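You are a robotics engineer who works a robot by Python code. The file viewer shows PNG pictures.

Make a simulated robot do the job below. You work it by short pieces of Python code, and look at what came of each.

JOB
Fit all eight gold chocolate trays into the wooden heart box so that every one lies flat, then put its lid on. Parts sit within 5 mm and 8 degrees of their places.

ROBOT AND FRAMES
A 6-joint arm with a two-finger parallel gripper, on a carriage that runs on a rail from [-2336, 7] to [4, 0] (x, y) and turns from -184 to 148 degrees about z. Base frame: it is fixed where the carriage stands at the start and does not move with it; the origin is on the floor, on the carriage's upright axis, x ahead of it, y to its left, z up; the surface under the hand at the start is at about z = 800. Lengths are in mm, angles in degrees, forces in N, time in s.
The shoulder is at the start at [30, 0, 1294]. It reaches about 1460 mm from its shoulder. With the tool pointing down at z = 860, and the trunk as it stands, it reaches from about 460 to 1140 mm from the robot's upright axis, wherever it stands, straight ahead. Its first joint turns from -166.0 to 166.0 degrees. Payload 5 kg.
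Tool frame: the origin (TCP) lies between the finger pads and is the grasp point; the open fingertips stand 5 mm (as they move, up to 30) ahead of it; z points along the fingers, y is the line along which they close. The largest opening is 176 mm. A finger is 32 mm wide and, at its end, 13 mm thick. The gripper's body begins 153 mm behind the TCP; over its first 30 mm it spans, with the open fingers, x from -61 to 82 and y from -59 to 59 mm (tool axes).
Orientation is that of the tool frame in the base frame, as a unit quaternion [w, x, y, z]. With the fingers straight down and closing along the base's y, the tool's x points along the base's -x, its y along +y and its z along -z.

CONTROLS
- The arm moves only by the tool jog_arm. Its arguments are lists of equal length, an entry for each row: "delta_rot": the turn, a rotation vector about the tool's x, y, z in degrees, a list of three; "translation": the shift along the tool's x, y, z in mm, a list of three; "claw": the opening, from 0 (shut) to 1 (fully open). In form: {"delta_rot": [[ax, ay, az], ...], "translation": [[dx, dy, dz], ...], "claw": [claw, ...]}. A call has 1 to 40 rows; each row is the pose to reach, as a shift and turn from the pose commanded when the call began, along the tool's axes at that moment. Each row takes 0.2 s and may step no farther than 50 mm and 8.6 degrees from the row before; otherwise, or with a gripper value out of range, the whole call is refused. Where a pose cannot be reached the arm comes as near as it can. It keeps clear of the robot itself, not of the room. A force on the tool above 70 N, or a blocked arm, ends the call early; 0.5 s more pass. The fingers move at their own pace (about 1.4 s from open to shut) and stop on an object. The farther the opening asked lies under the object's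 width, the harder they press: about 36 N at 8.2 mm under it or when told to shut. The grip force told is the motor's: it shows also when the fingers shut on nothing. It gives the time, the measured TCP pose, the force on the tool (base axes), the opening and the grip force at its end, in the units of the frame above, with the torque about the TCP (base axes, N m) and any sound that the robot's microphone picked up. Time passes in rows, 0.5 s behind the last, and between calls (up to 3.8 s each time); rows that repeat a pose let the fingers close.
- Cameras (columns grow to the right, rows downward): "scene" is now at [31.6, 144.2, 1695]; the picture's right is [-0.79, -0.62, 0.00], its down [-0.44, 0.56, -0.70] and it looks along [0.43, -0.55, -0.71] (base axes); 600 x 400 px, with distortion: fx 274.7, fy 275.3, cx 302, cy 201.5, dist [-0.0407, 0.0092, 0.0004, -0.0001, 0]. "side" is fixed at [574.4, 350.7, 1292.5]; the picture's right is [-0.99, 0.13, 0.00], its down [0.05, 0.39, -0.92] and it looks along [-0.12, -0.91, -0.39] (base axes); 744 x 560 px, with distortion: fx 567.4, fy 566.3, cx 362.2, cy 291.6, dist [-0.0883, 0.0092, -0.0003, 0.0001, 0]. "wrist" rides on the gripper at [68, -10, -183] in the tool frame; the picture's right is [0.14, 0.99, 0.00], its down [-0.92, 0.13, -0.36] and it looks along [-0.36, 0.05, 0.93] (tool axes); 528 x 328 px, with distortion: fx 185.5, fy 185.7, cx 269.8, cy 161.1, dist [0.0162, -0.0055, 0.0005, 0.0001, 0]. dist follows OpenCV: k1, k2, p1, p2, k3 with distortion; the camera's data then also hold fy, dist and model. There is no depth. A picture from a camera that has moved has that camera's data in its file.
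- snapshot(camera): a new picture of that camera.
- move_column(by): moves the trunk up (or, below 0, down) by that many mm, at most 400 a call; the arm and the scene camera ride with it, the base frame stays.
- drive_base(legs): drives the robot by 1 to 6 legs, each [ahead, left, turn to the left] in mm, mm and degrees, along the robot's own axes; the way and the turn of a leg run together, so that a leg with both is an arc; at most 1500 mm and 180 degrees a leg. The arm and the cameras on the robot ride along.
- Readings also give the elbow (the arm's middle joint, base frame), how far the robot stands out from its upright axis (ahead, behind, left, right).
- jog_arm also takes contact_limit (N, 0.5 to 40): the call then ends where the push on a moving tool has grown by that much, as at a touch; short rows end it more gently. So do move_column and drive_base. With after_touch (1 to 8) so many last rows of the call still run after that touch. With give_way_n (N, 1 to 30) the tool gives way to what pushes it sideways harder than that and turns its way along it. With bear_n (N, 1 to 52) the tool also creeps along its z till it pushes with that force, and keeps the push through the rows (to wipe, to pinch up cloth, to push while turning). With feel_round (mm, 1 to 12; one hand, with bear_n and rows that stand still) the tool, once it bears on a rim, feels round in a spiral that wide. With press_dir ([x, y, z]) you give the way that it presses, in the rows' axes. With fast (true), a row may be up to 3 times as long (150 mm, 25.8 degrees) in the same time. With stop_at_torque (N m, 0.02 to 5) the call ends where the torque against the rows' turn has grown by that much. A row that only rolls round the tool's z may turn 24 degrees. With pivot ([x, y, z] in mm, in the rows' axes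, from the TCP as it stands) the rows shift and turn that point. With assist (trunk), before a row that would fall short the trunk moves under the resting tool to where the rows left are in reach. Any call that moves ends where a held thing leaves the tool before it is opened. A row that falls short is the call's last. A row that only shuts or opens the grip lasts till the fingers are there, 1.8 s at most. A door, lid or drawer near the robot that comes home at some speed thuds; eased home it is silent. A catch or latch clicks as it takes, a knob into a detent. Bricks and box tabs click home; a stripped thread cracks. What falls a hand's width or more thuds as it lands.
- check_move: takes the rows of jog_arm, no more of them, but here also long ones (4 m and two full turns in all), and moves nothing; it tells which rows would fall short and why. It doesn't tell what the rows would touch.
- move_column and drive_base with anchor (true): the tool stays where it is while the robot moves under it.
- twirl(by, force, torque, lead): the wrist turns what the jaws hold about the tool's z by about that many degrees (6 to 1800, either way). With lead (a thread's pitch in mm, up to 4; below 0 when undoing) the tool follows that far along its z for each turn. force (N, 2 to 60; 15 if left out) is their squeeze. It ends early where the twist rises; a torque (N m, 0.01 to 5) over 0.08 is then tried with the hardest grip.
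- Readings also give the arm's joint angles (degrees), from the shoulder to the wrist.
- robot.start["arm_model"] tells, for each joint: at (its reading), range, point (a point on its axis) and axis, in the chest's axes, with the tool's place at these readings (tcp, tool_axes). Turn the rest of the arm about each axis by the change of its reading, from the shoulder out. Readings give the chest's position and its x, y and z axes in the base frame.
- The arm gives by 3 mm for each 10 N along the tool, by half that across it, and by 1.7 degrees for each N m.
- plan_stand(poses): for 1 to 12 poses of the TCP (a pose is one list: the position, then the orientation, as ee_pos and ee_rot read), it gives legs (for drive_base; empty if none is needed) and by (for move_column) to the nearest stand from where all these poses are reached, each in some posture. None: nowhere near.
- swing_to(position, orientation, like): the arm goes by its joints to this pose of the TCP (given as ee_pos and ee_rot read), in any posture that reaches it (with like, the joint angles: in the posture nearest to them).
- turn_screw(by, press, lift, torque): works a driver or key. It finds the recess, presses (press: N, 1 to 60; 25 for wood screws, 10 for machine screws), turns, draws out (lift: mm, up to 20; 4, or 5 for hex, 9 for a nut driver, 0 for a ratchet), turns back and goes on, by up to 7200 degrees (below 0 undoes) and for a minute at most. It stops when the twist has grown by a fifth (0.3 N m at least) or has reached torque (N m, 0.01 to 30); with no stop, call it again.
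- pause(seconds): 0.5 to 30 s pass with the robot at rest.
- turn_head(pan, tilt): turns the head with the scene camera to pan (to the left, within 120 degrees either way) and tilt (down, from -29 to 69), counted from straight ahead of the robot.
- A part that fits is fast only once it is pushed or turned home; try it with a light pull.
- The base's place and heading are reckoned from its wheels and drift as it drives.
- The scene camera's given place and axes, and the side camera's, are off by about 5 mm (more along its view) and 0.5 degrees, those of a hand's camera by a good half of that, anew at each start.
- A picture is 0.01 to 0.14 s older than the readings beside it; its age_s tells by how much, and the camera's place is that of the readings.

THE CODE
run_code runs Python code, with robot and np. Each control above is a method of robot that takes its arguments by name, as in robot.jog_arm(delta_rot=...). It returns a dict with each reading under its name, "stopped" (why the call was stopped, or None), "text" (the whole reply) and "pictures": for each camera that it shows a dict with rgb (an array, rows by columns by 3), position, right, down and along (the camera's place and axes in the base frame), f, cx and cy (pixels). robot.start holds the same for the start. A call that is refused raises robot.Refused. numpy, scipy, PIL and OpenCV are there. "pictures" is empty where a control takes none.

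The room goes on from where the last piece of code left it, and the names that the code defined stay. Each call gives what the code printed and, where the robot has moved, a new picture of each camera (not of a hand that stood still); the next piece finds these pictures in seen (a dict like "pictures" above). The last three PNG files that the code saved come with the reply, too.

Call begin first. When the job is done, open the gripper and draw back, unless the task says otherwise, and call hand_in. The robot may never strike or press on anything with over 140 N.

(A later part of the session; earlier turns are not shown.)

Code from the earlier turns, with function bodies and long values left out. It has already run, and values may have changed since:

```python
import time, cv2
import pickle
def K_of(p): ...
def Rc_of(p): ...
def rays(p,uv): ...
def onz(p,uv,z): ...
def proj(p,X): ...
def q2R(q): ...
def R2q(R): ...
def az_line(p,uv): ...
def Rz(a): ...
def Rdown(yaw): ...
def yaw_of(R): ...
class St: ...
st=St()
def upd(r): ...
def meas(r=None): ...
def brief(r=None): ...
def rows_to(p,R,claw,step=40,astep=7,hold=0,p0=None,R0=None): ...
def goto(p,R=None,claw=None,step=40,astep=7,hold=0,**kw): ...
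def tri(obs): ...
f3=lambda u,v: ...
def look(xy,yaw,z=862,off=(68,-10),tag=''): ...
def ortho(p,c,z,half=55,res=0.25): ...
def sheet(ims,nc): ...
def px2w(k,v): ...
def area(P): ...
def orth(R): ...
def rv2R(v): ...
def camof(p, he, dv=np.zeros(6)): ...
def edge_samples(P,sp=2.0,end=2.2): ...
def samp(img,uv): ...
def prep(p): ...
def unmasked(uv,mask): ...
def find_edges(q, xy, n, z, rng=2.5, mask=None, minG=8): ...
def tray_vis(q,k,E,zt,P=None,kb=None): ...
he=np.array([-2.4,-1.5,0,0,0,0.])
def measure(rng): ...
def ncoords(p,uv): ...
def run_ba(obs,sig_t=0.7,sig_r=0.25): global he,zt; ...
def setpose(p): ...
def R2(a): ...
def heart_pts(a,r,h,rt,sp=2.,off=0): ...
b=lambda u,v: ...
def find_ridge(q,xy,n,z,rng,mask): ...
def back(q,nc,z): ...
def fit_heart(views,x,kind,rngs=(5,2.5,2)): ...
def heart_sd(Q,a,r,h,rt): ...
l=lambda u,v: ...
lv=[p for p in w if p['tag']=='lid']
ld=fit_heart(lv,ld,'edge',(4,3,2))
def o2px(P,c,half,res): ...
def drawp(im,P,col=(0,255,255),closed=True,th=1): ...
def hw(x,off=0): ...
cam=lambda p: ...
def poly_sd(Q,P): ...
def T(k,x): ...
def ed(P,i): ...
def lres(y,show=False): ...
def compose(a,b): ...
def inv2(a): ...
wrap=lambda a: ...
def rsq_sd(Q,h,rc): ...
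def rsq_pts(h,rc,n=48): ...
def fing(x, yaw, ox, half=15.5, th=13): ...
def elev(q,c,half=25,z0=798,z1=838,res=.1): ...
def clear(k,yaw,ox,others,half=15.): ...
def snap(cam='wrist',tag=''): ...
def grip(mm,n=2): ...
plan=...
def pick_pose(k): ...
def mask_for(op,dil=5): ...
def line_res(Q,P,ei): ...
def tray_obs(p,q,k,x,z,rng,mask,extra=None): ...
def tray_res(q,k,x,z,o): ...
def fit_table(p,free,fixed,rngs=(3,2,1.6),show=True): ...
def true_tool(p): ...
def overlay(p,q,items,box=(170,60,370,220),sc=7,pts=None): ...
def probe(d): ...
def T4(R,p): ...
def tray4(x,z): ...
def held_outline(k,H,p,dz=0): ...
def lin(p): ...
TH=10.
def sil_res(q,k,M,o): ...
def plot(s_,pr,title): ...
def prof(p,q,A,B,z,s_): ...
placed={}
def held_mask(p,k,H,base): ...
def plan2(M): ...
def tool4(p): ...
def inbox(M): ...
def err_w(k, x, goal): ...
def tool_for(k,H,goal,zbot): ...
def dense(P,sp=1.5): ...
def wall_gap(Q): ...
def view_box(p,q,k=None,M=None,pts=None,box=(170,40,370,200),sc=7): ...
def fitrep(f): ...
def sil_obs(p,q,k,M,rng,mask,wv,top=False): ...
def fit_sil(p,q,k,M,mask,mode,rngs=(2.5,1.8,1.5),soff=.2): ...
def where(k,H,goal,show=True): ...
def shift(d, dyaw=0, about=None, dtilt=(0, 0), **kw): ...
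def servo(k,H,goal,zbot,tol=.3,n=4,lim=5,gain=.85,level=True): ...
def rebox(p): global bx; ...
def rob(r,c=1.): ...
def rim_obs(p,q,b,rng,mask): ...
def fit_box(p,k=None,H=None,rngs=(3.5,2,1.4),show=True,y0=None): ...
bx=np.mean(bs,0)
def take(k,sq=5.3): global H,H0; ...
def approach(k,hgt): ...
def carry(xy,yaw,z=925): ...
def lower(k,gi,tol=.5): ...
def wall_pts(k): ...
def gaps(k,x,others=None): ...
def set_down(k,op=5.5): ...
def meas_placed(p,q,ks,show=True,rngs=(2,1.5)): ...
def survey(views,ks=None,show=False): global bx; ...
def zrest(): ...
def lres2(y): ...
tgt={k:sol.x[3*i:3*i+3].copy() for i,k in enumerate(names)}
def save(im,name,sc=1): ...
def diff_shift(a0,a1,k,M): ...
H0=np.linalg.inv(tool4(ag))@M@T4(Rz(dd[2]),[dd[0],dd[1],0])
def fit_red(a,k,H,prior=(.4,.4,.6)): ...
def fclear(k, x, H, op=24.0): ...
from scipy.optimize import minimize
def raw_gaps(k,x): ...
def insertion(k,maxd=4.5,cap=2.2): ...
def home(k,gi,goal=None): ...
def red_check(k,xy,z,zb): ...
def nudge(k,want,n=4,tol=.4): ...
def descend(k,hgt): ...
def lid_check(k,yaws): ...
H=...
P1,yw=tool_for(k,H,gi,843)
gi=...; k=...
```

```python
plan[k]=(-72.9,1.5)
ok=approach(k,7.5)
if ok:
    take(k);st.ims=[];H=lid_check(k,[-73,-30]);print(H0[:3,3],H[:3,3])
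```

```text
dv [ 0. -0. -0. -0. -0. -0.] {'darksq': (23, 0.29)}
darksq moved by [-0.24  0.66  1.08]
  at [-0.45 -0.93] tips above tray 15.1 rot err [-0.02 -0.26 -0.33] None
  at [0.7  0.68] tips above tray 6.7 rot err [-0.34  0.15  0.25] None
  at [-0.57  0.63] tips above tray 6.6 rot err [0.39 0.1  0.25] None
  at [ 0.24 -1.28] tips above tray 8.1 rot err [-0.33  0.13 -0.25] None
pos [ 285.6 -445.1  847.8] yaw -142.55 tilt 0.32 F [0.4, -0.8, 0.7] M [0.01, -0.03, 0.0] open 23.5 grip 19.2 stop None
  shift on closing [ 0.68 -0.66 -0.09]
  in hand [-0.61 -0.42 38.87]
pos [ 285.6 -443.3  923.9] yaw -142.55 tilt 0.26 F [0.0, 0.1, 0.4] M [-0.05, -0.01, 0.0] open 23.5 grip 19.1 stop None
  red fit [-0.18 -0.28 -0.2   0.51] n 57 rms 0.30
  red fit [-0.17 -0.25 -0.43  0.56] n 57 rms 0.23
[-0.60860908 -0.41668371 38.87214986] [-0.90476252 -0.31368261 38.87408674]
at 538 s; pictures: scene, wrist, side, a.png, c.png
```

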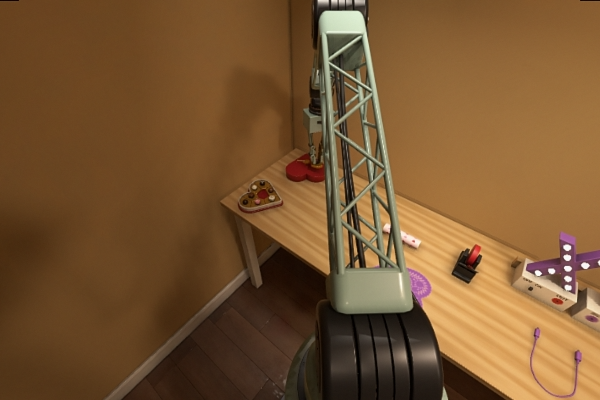

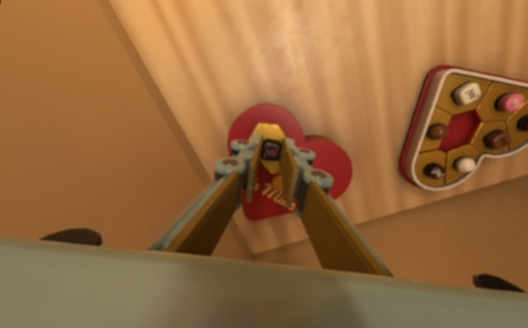

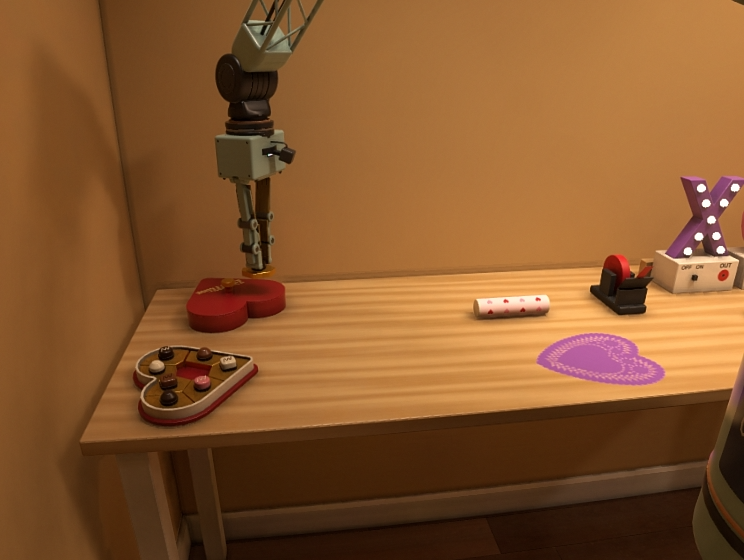

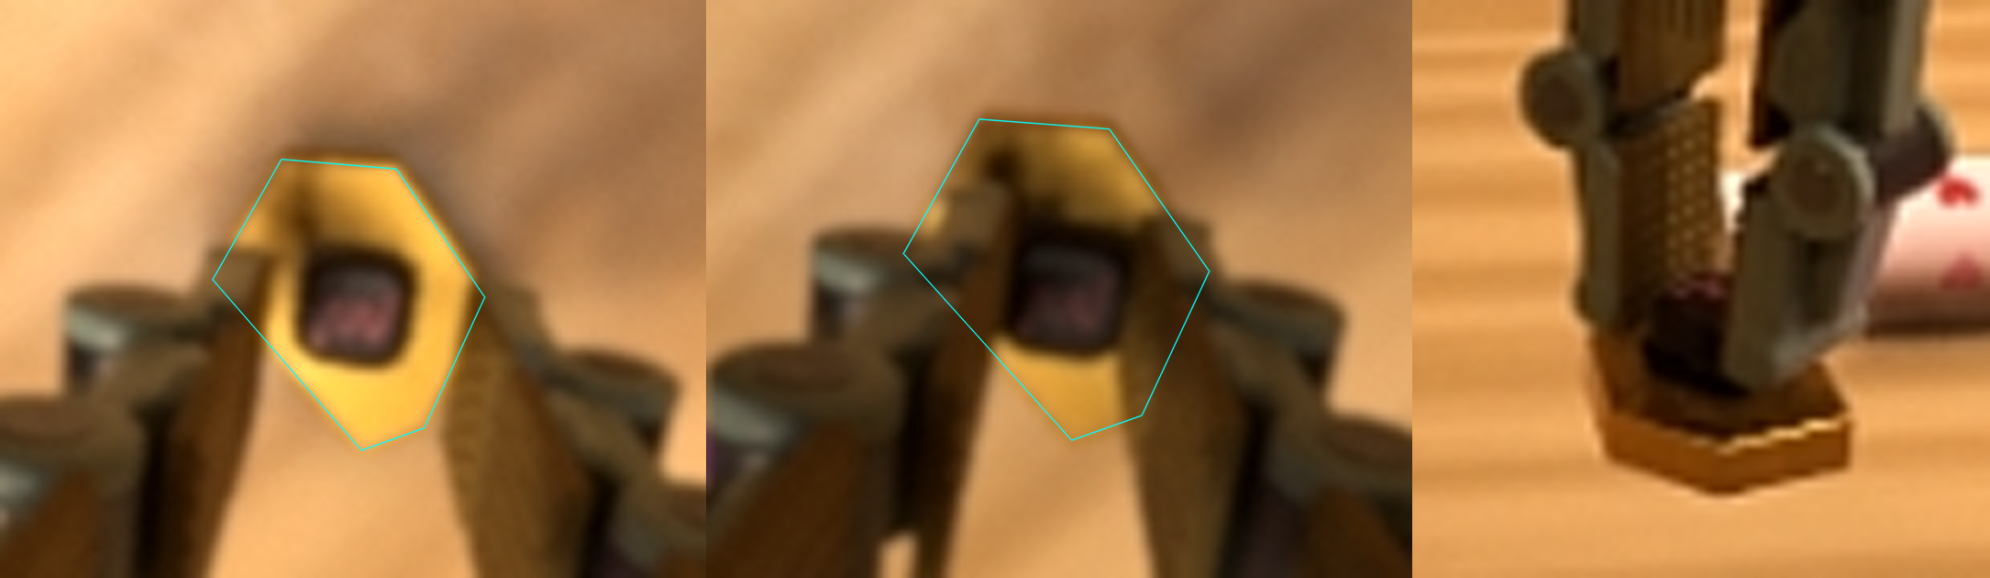

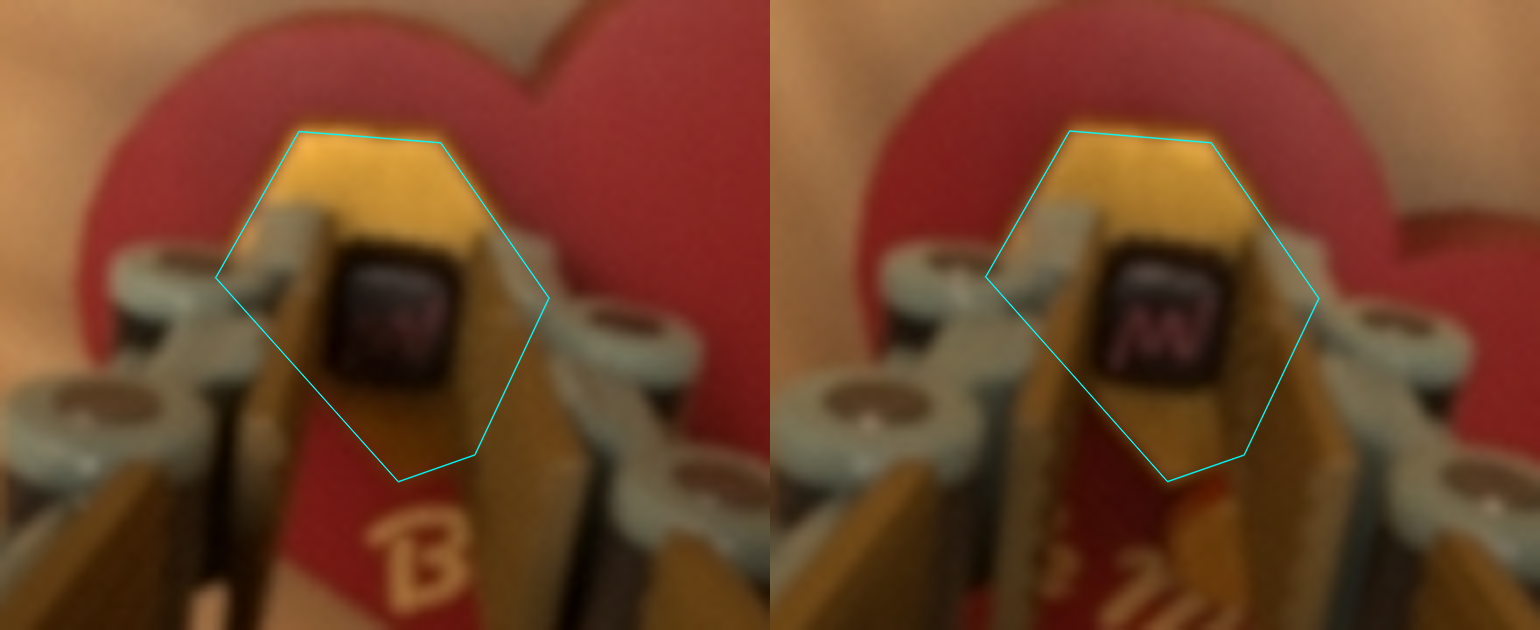

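```python
gi=tgt[k]+np.array([-.3,-1.1,0]);print(gaps(k,gi),fclear(k,gi,H),fclear(k,gi,H,29))
P1,yw=tool_for(k,H,gi,843);carry(P1[:2],yw);goto(P1,yw,step=10,hold=2)
e,z=where(k,H,gi);shift([-e[0],-e[1],836-z],-e[2],step=5,contact_limit=4);servo(k,H,gi,836,tol=.9,n=2)
r=shift([0,0,823-(st.M[2,3]-TH)],contact_limit=3);print(r['stopped'])
if not r['stopped']: servo(k,H,gi,820.6,tol=.4,n=5,gain=.7,level=False)
save(view_box(st.a,st.q,k,st.M,box=(190,70,360,200),sc=8),'a.png')
```

```text
{'wall': 34.58, 'pink': 2.95, 'whsq': 2.34, 'milksq': 3.27, 'whdome': 2.05, 'darkrd': 3.79, 'milkdome': 2.33} {'milksq': 8.4, 'milkdome': 3.0} {'milksq': 6.9, 'whdome': 11.1, 'milkdome': 3.0}
  err [ 0.39 -0.73  0.14] zbot 843.3 tilt [ 0.09 -0.1 ] gaps {'wall': 34.14, 'pink': 3.81, 'whsq': 2.75, 'milksq': 3.77, 'whdome': 1.74, 'darkrd': 3.02, 'milkdome': 1.81} dv [ 0.7 -1.3  0.1] n 176 F [0.6, 0.1, -0.2]
  err [ 0.63 -0.85  0.13] zbot 835.5 tilt [ 0.04 -0.03] gaps {'wall': 34.12, 'pink': 4.0, 'whsq': 3.01, 'milksq': 3.75, 'whdome': 1.51, 'darkrd': 2.77, 'milkdome': 1.81} dv [ 0.4 -0.5  0. ] n 180 F [-0.3, -0.3, 0.1]
  err [-0.05 -0.    0.13] zbot 836.4 tilt [0.1  0.05] gaps {'wall': 34.63, 'pink': 2.97, 'whsq': 2.25, 'milksq': 3.34, 'whdome': 2.12, 'darkrd': 3.84, 'milkdome': 2.28} dv [ 0.5 -0.8  0. ] n 176 F [0.4, -0.4, -0.5]
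None
  err [-0.32 -0.05  0.17] zbot 822.5 tilt [ 0.08 -0.03] gaps {'wall': 34.49, 'pink': 2.93, 'whsq': 1.98, 'milksq': 3.52, 'whdome': 2.4, 'darkrd': 4.0, 'milkdome': 2.11} dv [ 0.8 -0.5  0.1] n 180 F [-0.5, -1.0, -0.3]
  err [-0.4   0.05  0.15] zbot 819.6 tilt [0.05 0.03] gaps {'wall': 34.53, 'pink': 2.81, 'whsq': 1.89, 'milksq': 3.47, 'whdome': 2.47, 'darkrd': 4.13, 'milkdome': 2.17} dv [0.8 0.1 0. ] n 182 F [0.3, 0.2, -0.1]
  err [-0.44  0.03 -0.34] zbot 820.7 tilt [ 0.07 -0.03] gaps {'wall': 34.27, 'pink': 2.66, 'whsq': 1.84, 'milksq': 3.36, 'whdome': 2.42, 'darkrd': 4.12, 'milkdome': 2.0} dv [ 0.6 -0.6  0.1] n 182 F [0.1, 0.0, -0.3]
  err [0.4  0.68 0.16] zbot 820.4 tilt [0.05 0.05] gaps {'wall': 35.44, 'pink': 2.51, 'whsq': 2.63, 'milksq': 2.53, 'whdome': 1.63, 'darkrd': 3.97, 'milkdome': 3.08} dv [ 0.1 -1.   0.1] n 181 F [-0.7, 0.1, 0.1]
  err [-0.51  0.01  0.18] zbot 821.4 tilt [ 0.12 -0.09] gaps {'wall': 34.47, 'pink': 2.8, 'whsq': 1.77, 'milksq': 3.56, 'whdome': 2.59, 'darkrd': 4.19, 'milkdome': 2.08} dv [ 0.2 -1.3  0.1] n 179 F [-0.5, 0.5, -0.1]
  err [ 0.37  0.63 -0.35] zbot 820.3 tilt [0.08 0.05] gaps {'wall': 35.13, 'pink': 2.39, 'whsq': 2.59, 'milksq': 2.44, 'whdome': 1.58, 'darkrd': 3.94, 'milkdome': 2.88} dv [2.  0.4 0.1] n 181 F [0.1, -0.1, -1.0]
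at 550 s; pictures: scene, wrist, side, a.png
```

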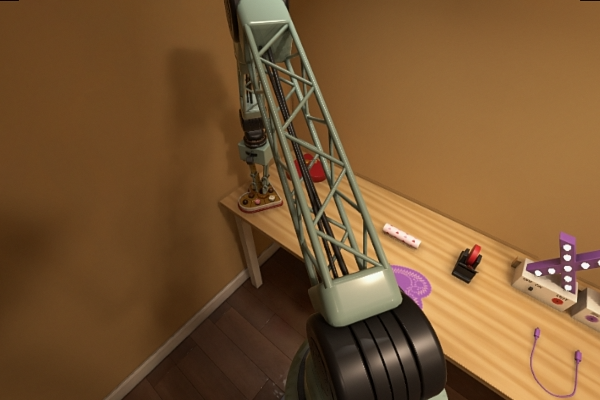

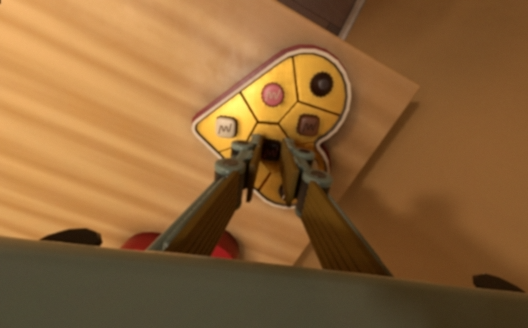

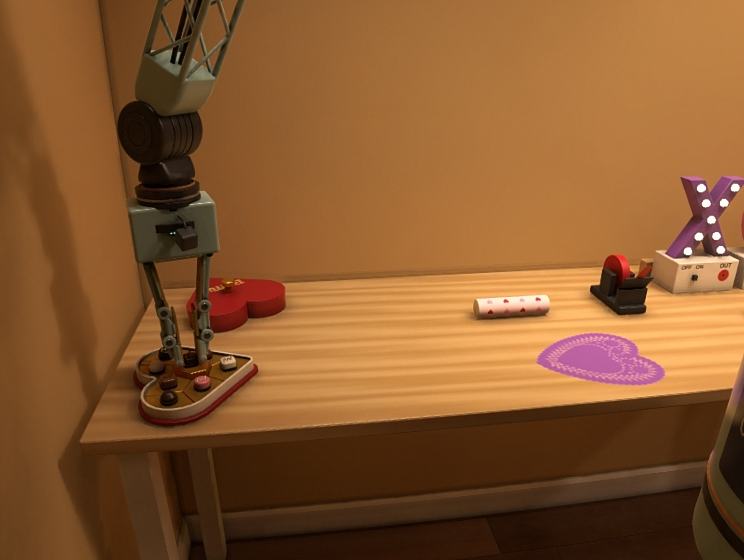

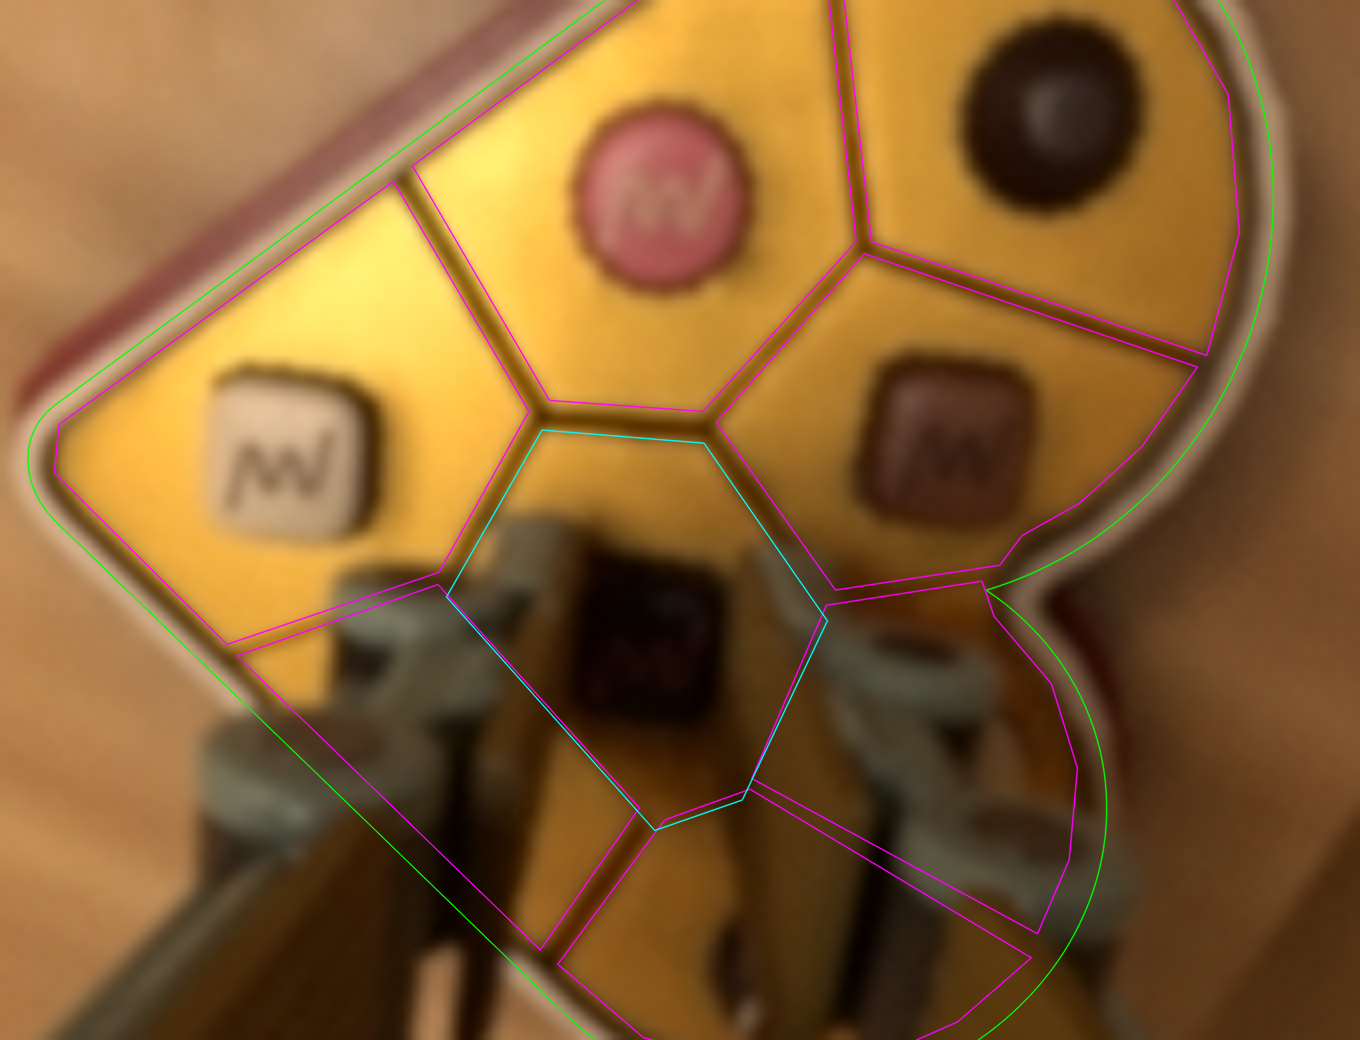

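```python
r=shift([-.2,-.35,-4.5],.15,step=1,contact_limit=3);print(r['stopped']);where(k,H,gi)
if not r['stopped']:
    r=shift([0,0,810.5-(st.M[2,3]-TH)],step=1,contact_limit=3);print(r['stopped']);where(k,H,gi)
save(view_box(st.a,st.q,k,st.M,box=(190,70,360,200),sc=8),'a.png')
```

```text
None
  err [-0.14 -0.35  0.17] zbot 816.4 tilt [0.09 0.  ] gaps {'wall': 34.28, 'pink': 3.28, 'whsq': 2.18, 'milksq': 3.7, 'whdome': 2.24, 'darkrd': 3.66, 'milkdome': 1.91} dv [ 1.  -0.7  0.2] n 185 F [-1.5, -0.2, -0.3]
None
  err [ 0.09 -0.61  0.15] zbot 810.2 tilt [0.11 0.02] gaps {'wall': 34.14, 'pink': 3.6, 'whsq': 2.45, 'milksq': 3.81, 'whdome': 2.03, 'darkrd': 3.32, 'milkdome': 1.79} dv [ 0.2 -0.9  0.1] n 184 F [-0.5, -0.4, 0.0]
at 554 s; pictures: scene, wrist, side, a.png
```

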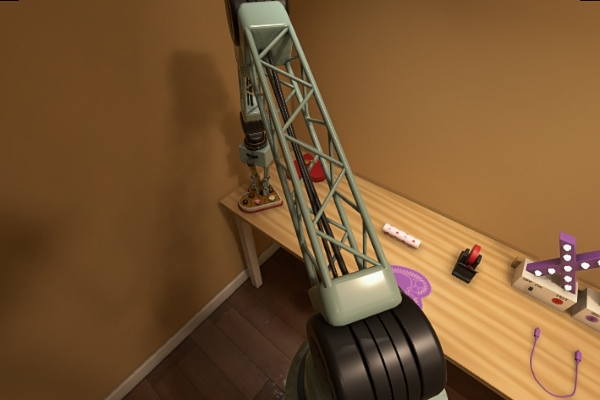

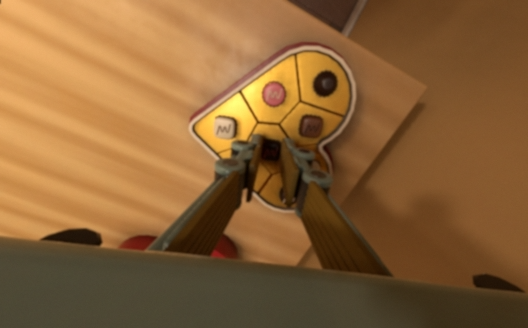

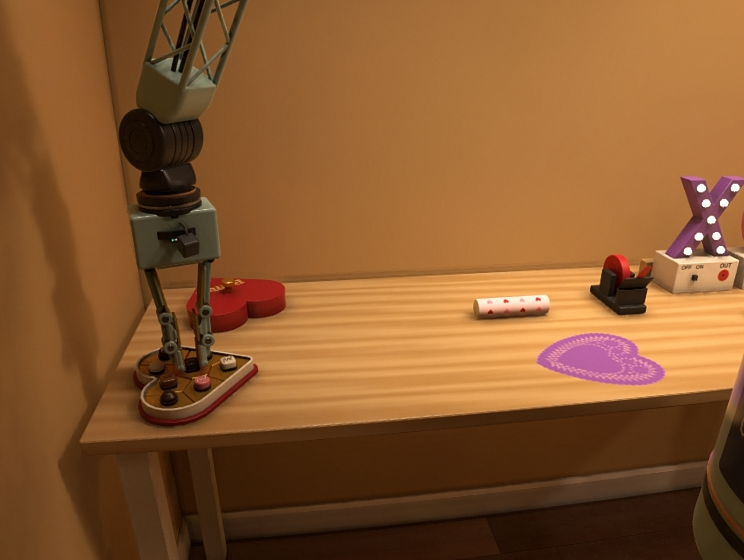

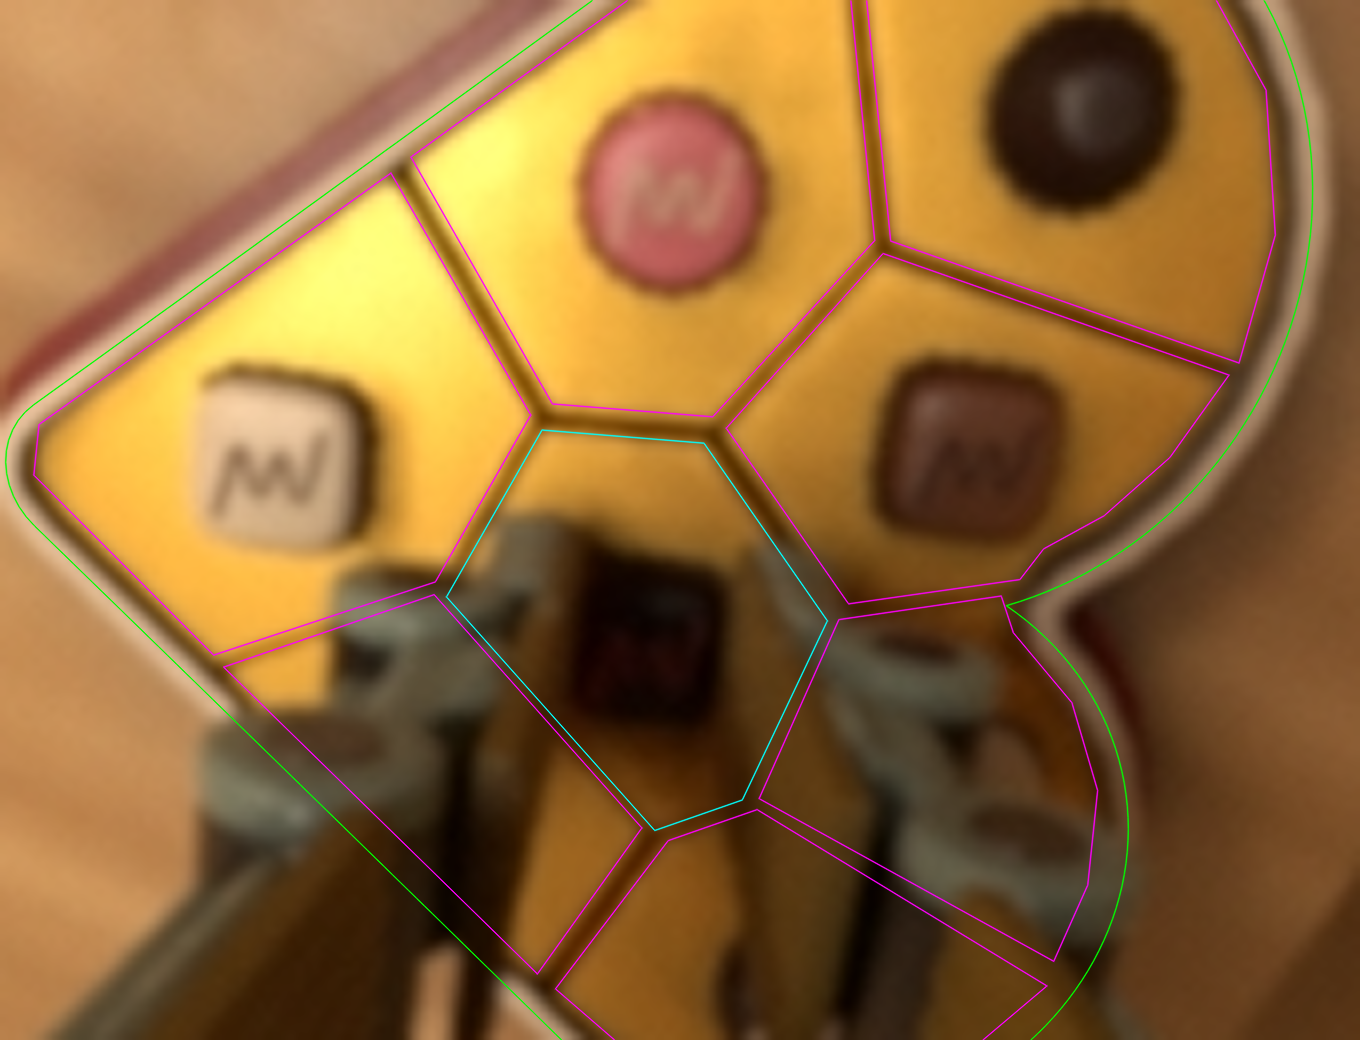

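```python
shift([.2,.5,0]);where(k,H,tgt[k])
if set_down(k):
    goto([750,-480,905],0)
    survey([((725,-460),0),((750,-440),-60),((750,-470),-20)])
    a=look(bx[:2]+R2(bx[2])@[0,-30]+[-130,0],0,z=880,tag='oblique')
    goto([620,-560,960],0,step=25,hold=2);sdp=snap('side')
    save(np.vstack([cv2.resize(sdp['rgb'][335:430,120:270],None,fx=9,fy=9,interpolation=cv2.INTER_CUBIC)]),'a.png')
    save(a['rgb'][110:240,190:350],'c.png',8)
```

```text
err [-0.3  -0.03  0.15] zbot 810.2 tilt [0.12 0.07] gaps {'wall': 35.0, 'pink': 3.28, 'whsq': 3.12, 'milksq': 2.9, 'whdome': 1.24, 'darkrd': 3.2, 'milkdome': 2.67} dv [ 0.7 -1.2  0.1] n 187 F [-0.8, 0.3, -0.3]
  err [-0.93  0.76  0.18] zbot 809.2 tilt [0.12 0.05] gaps {'wall': 35.49, 'pink': 2.33, 'whsq': 2.42, 'milksq': 2.52, 'whdome': 1.82, 'darkrd': 4.2, 'milkdome': 3.1} dv [ 0.8 -0.9  0.1] n 191 F [-0.4, -0.3, -1.3]
    F [-0.24 -0.33 -0.24]
  err [-0.95  0.76  0.18] zbot 809.0 tilt [0.12 0.04] gaps {'wall': 35.48, 'pink': 2.32, 'whsq': 2.4, 'milksq': 2.53, 'whdome': 1.84, 'darkrd': 4.22, 'milkdome': 3.09} dv [ 0.7 -0.9  0.1] n 190 F [0.2, 0.2, 2.5]
    F [0.13 0.36 2.  ]
pos [ 750.1 -466.3  857.3] yaw -72.59 tilt 0.23 F [-1.5, 0.7, 0.7] M [-0.04, 0.01, 0.01] open 29.2 grip 0.1 stop None
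  box fit dv [ 0.59  0.82 -1.36 -0.01 -0.01  0.04] n 213 / 213 rms 0.16
  box fit dv [-0.14  0.18 -0.88 -0.01 -0.02 -0.  ] n 270 / 270 rms 0.16
  box fit dv [ 0.19  0.43 -0.01  0.   -0.    0.02] n 218 / 218 rms 0.14
   pink err [-0.36  0.89 -0.  ] spread [0.42 0.6  0.  ] 3 {'wall': -0.32, 'whsq': 3.73, 'darkdome': 2.57, 'milksq': 2.43, 'darksq': 2.21}
   whsq err [-1.32 -0.18  0.31] spread [0.54 0.58 1.23] 3 {'wall': -0.58, 'pink': 3.73, 'milkdome': 2.11, 'darksq': 2.93}
   darkdome err [-0.06  1.16  0.56] spread [0. 0. 0.] 1 {'wall': -0.31, 'pink': 2.57, 'milksq': 2.39}
   milksq err [-0.3   0.87  0.24] spread [0.36 0.54 0.75] 3 {'wall': 0.81, 'pink': 2.43, 'darkdome': 2.39, 'whdome': 3.05, 'darksq': 2.43}
   whdome err [-0.26 -0.23  1.56] spread [2.17 1.32 0.  ] 3 {'wall': 0.06, 'milksq': 3.05, 'darkrd': 1.55, 'darksq': 2.48}
   darkrd err [ 1.32 -0.6  -0.96] spread [0. 0. 0.] 1 {'wall': -1.36, 'whdome': 1.55, 'milkdome': 4.69, 'darksq': 4.72}
   milkdome err [-1.45 -0.01  0.26] spread [0.37 0.37 0.  ] 3 {'wall': 0.14, 'whsq': 2.11, 'darkrd': 4.69, 'darksq': 3.3}
   darksq err [-0.74  0.87  0.5 ] spread [0.49 0.44 0.11] 3 {'wall': 35.82, 'pink': 2.21, 'whsq': 2.93, 'milksq': 2.43, 'whdome': 2.48, 'darkrd': 4.72, 'milkdome': 3.3}
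box [ 775.36 -449.04  -72.65]
at 575 s; pictures: scene, wrist, side, b.png, a.png, c.png
```

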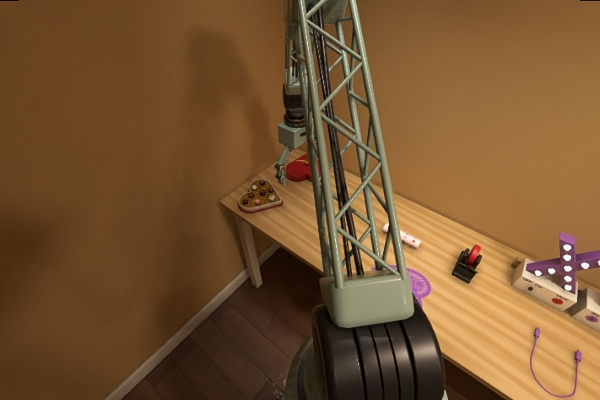

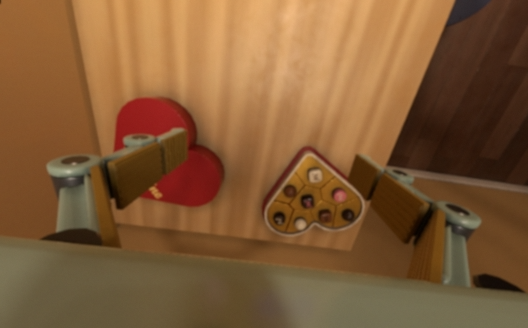

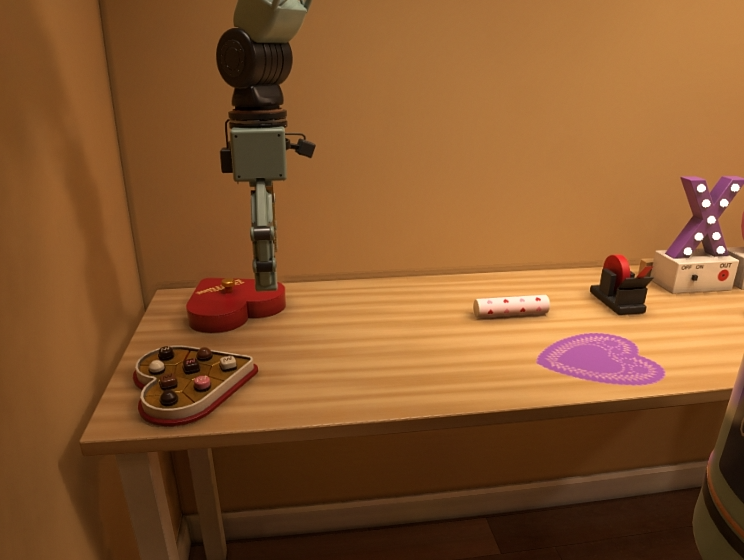

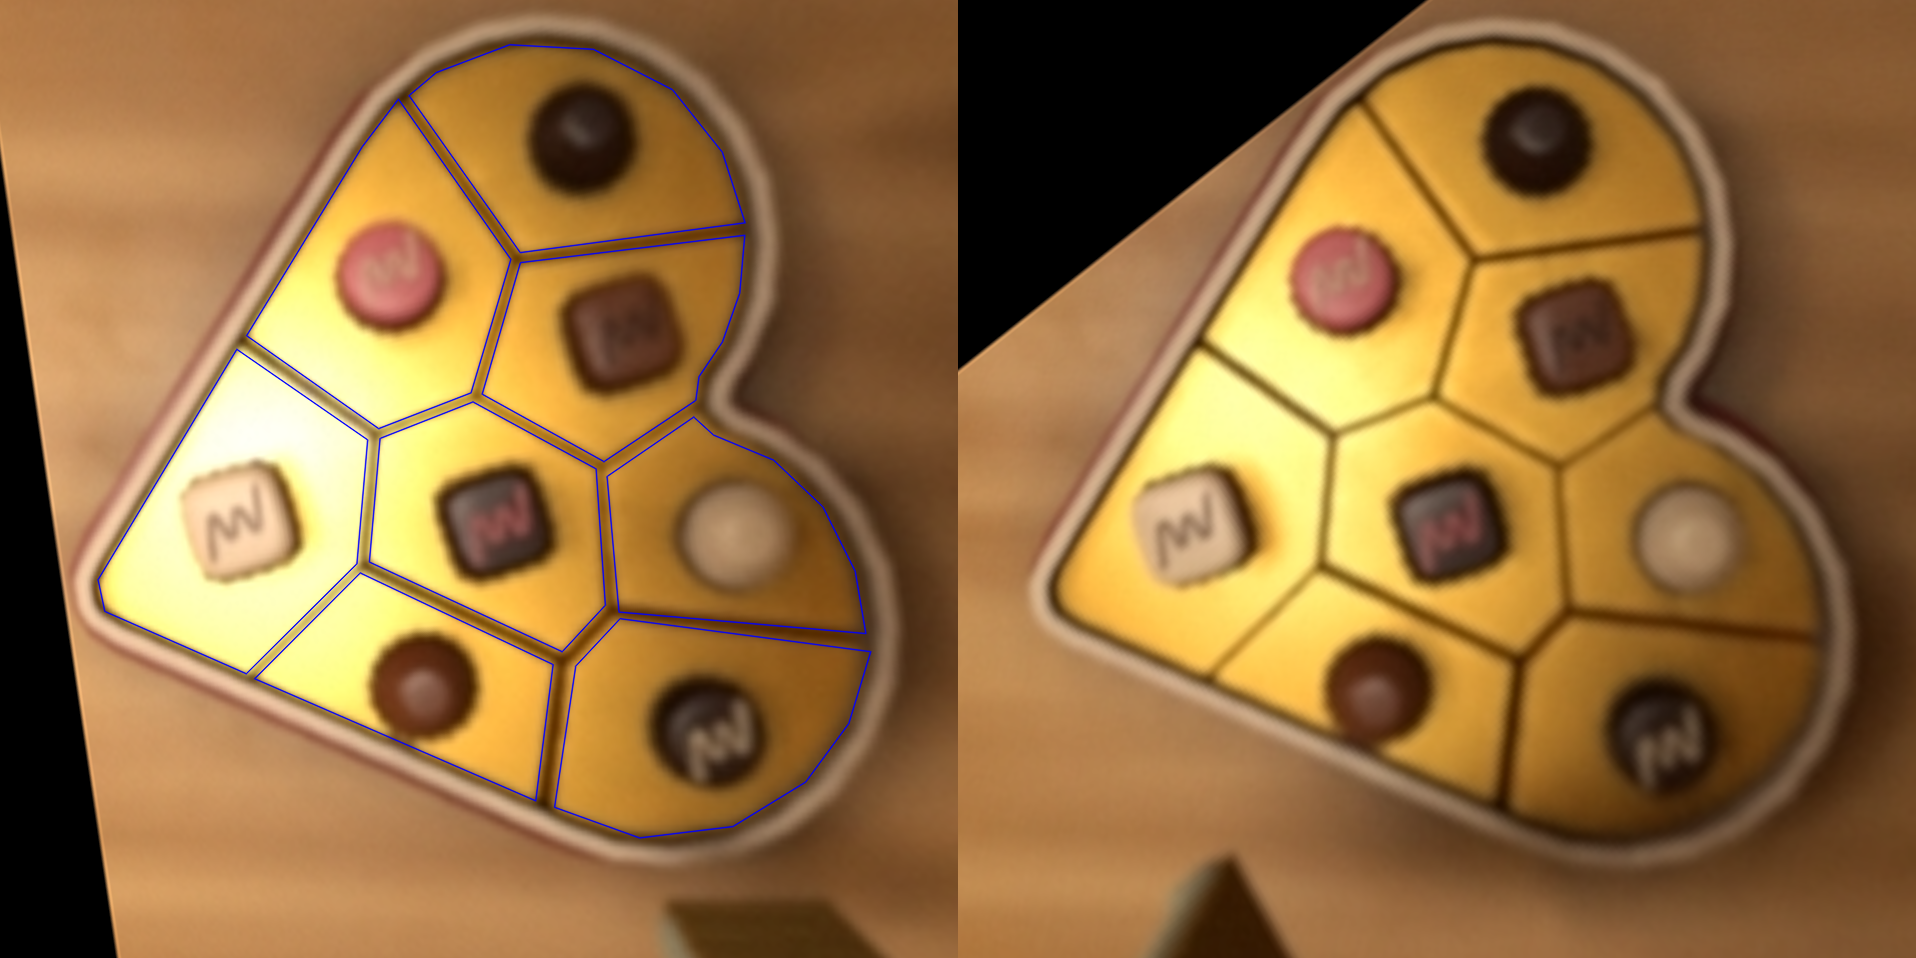

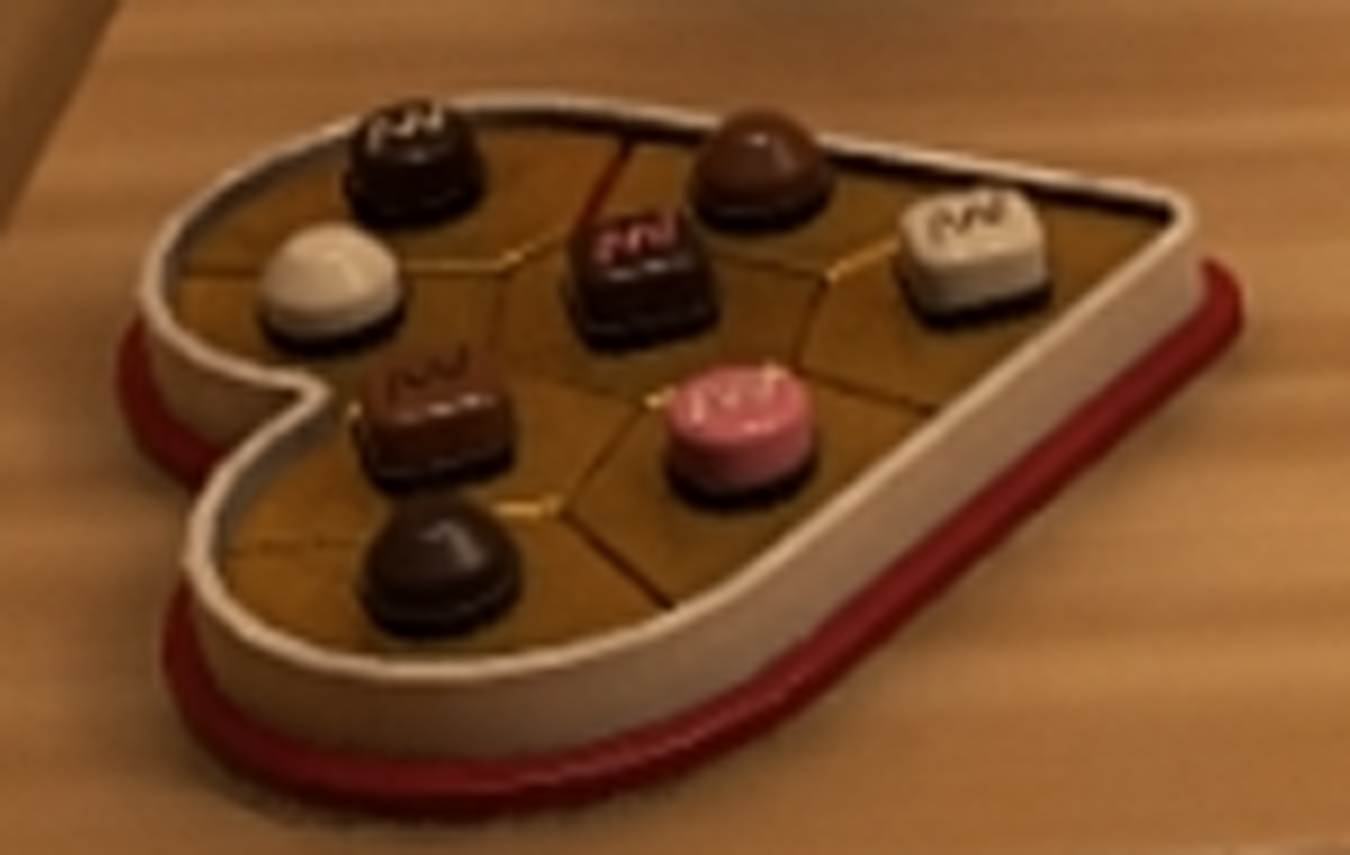

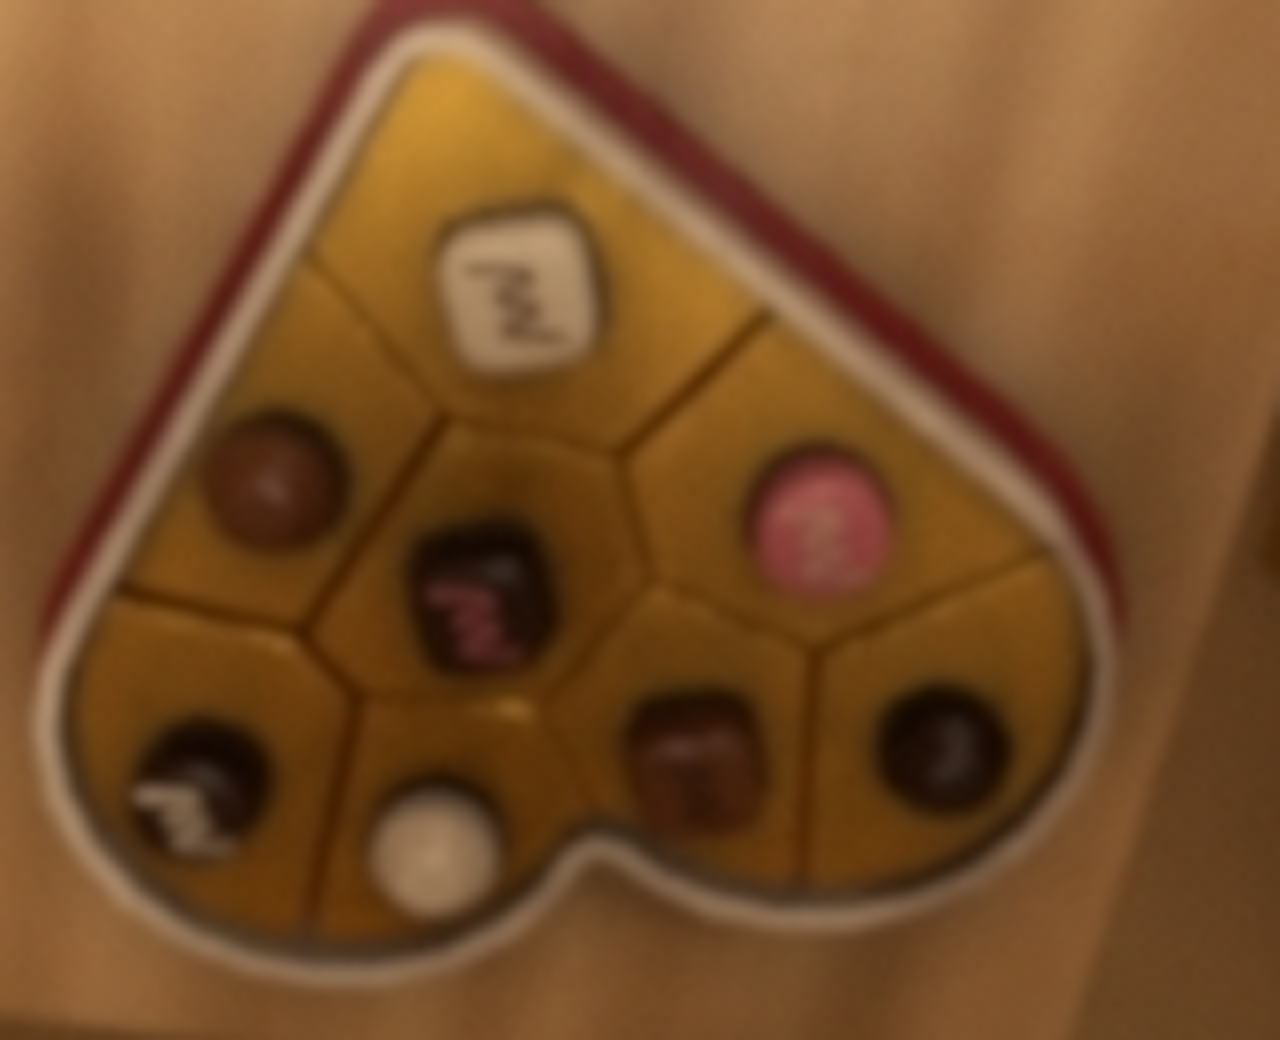

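```python
pickle.dump(dict(bx=bx,placed=placed,tgt=tgt,he=he),open('state.pkl','wb'))
kc=np.array([713,-753.])
nv=[]
goto([680,-700,930],0,step=25)
nv.append(look(kc,0,z=900,off=(68,-10),tag='lid2'))
nv.append(look(kc+[-120,0],0,z=900,off=(68,-10),tag='lid2'))
nv.append(look(kc+[-20,20],-45,z=900,off=(68,-10),tag='lid2'))
nv.append(look(kc+[-20,50],-75,z=900,off=(68,-10),tag='lid2'))
nv.append(look(kc+[-30,230],0,z=900,off=(68,-10),tag='lid2'))
nv.append(look(kc+[-230,30],-90,z=890,off=(68,-10),tag='lid2'))
ld=fit_heart(nv[:4]+lv,ld,'edge',(3,2))
ims=[]
for p in nv:
    q=cam(p);uv=proj(q,[[*kc,850]])[0].round().astype(int);u=int(np.clip(uv[0],30,498));v=int(np.clip(uv[1],30,298))
    ims.append(cv2.resize(p['rgb'][v-30:v+30,u-30:u+30],None,fx=10,fy=10,interpolation=cv2.INTER_CUBIC))
save(sheet(ims,3),'a.png')
save(np.hstack([elev(cam(p),kc,half=30,z0=820,z1=885) for p in(nv[1],nv[4],nv[5])]),'b.png')
save(sdp['rgb'][265:340,180:295],'c.png',12)
```

```text
[ 692.85 -726.81   35.86  836.18   47.37   58.54  115.33   18.3 ] [(248, 0.3), (280, 0.63), (313, 0.31), (286, 0.41), (306, 0.42), (294, 0.62), (292, 0.34)]
[ 692.89 -726.8    35.86  835.86   47.43   58.62  115.44   18.36] [(253, 0.3), (278, 0.26), (318, 0.31), (292, 0.41), (308, 0.42), (298, 0.39), (296, 0.34)]
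[[-0.48  0.87 -0.5  -0.03  0.2  -0.19]
 [ 0.44 -0.81 -0.08  0.21  0.    0.21]
 [ 0.01  0.04 -0.06 -0.05  0.12 -0.25]
 [-0.01  0.07  0.11  0.02 -0.02  0.02]
 [-0.01 -0.02  1.27  0.06 -0.01 -0.09]
 [ 0.34  0.09 -0.24  0.03  0.02 -0.  ]
 [-0.26 -0.72  0.65  0.01 -0.09  0.09]]
at 590 s; pictures: scene, wrist, side, a.png, b.png, c.png
```

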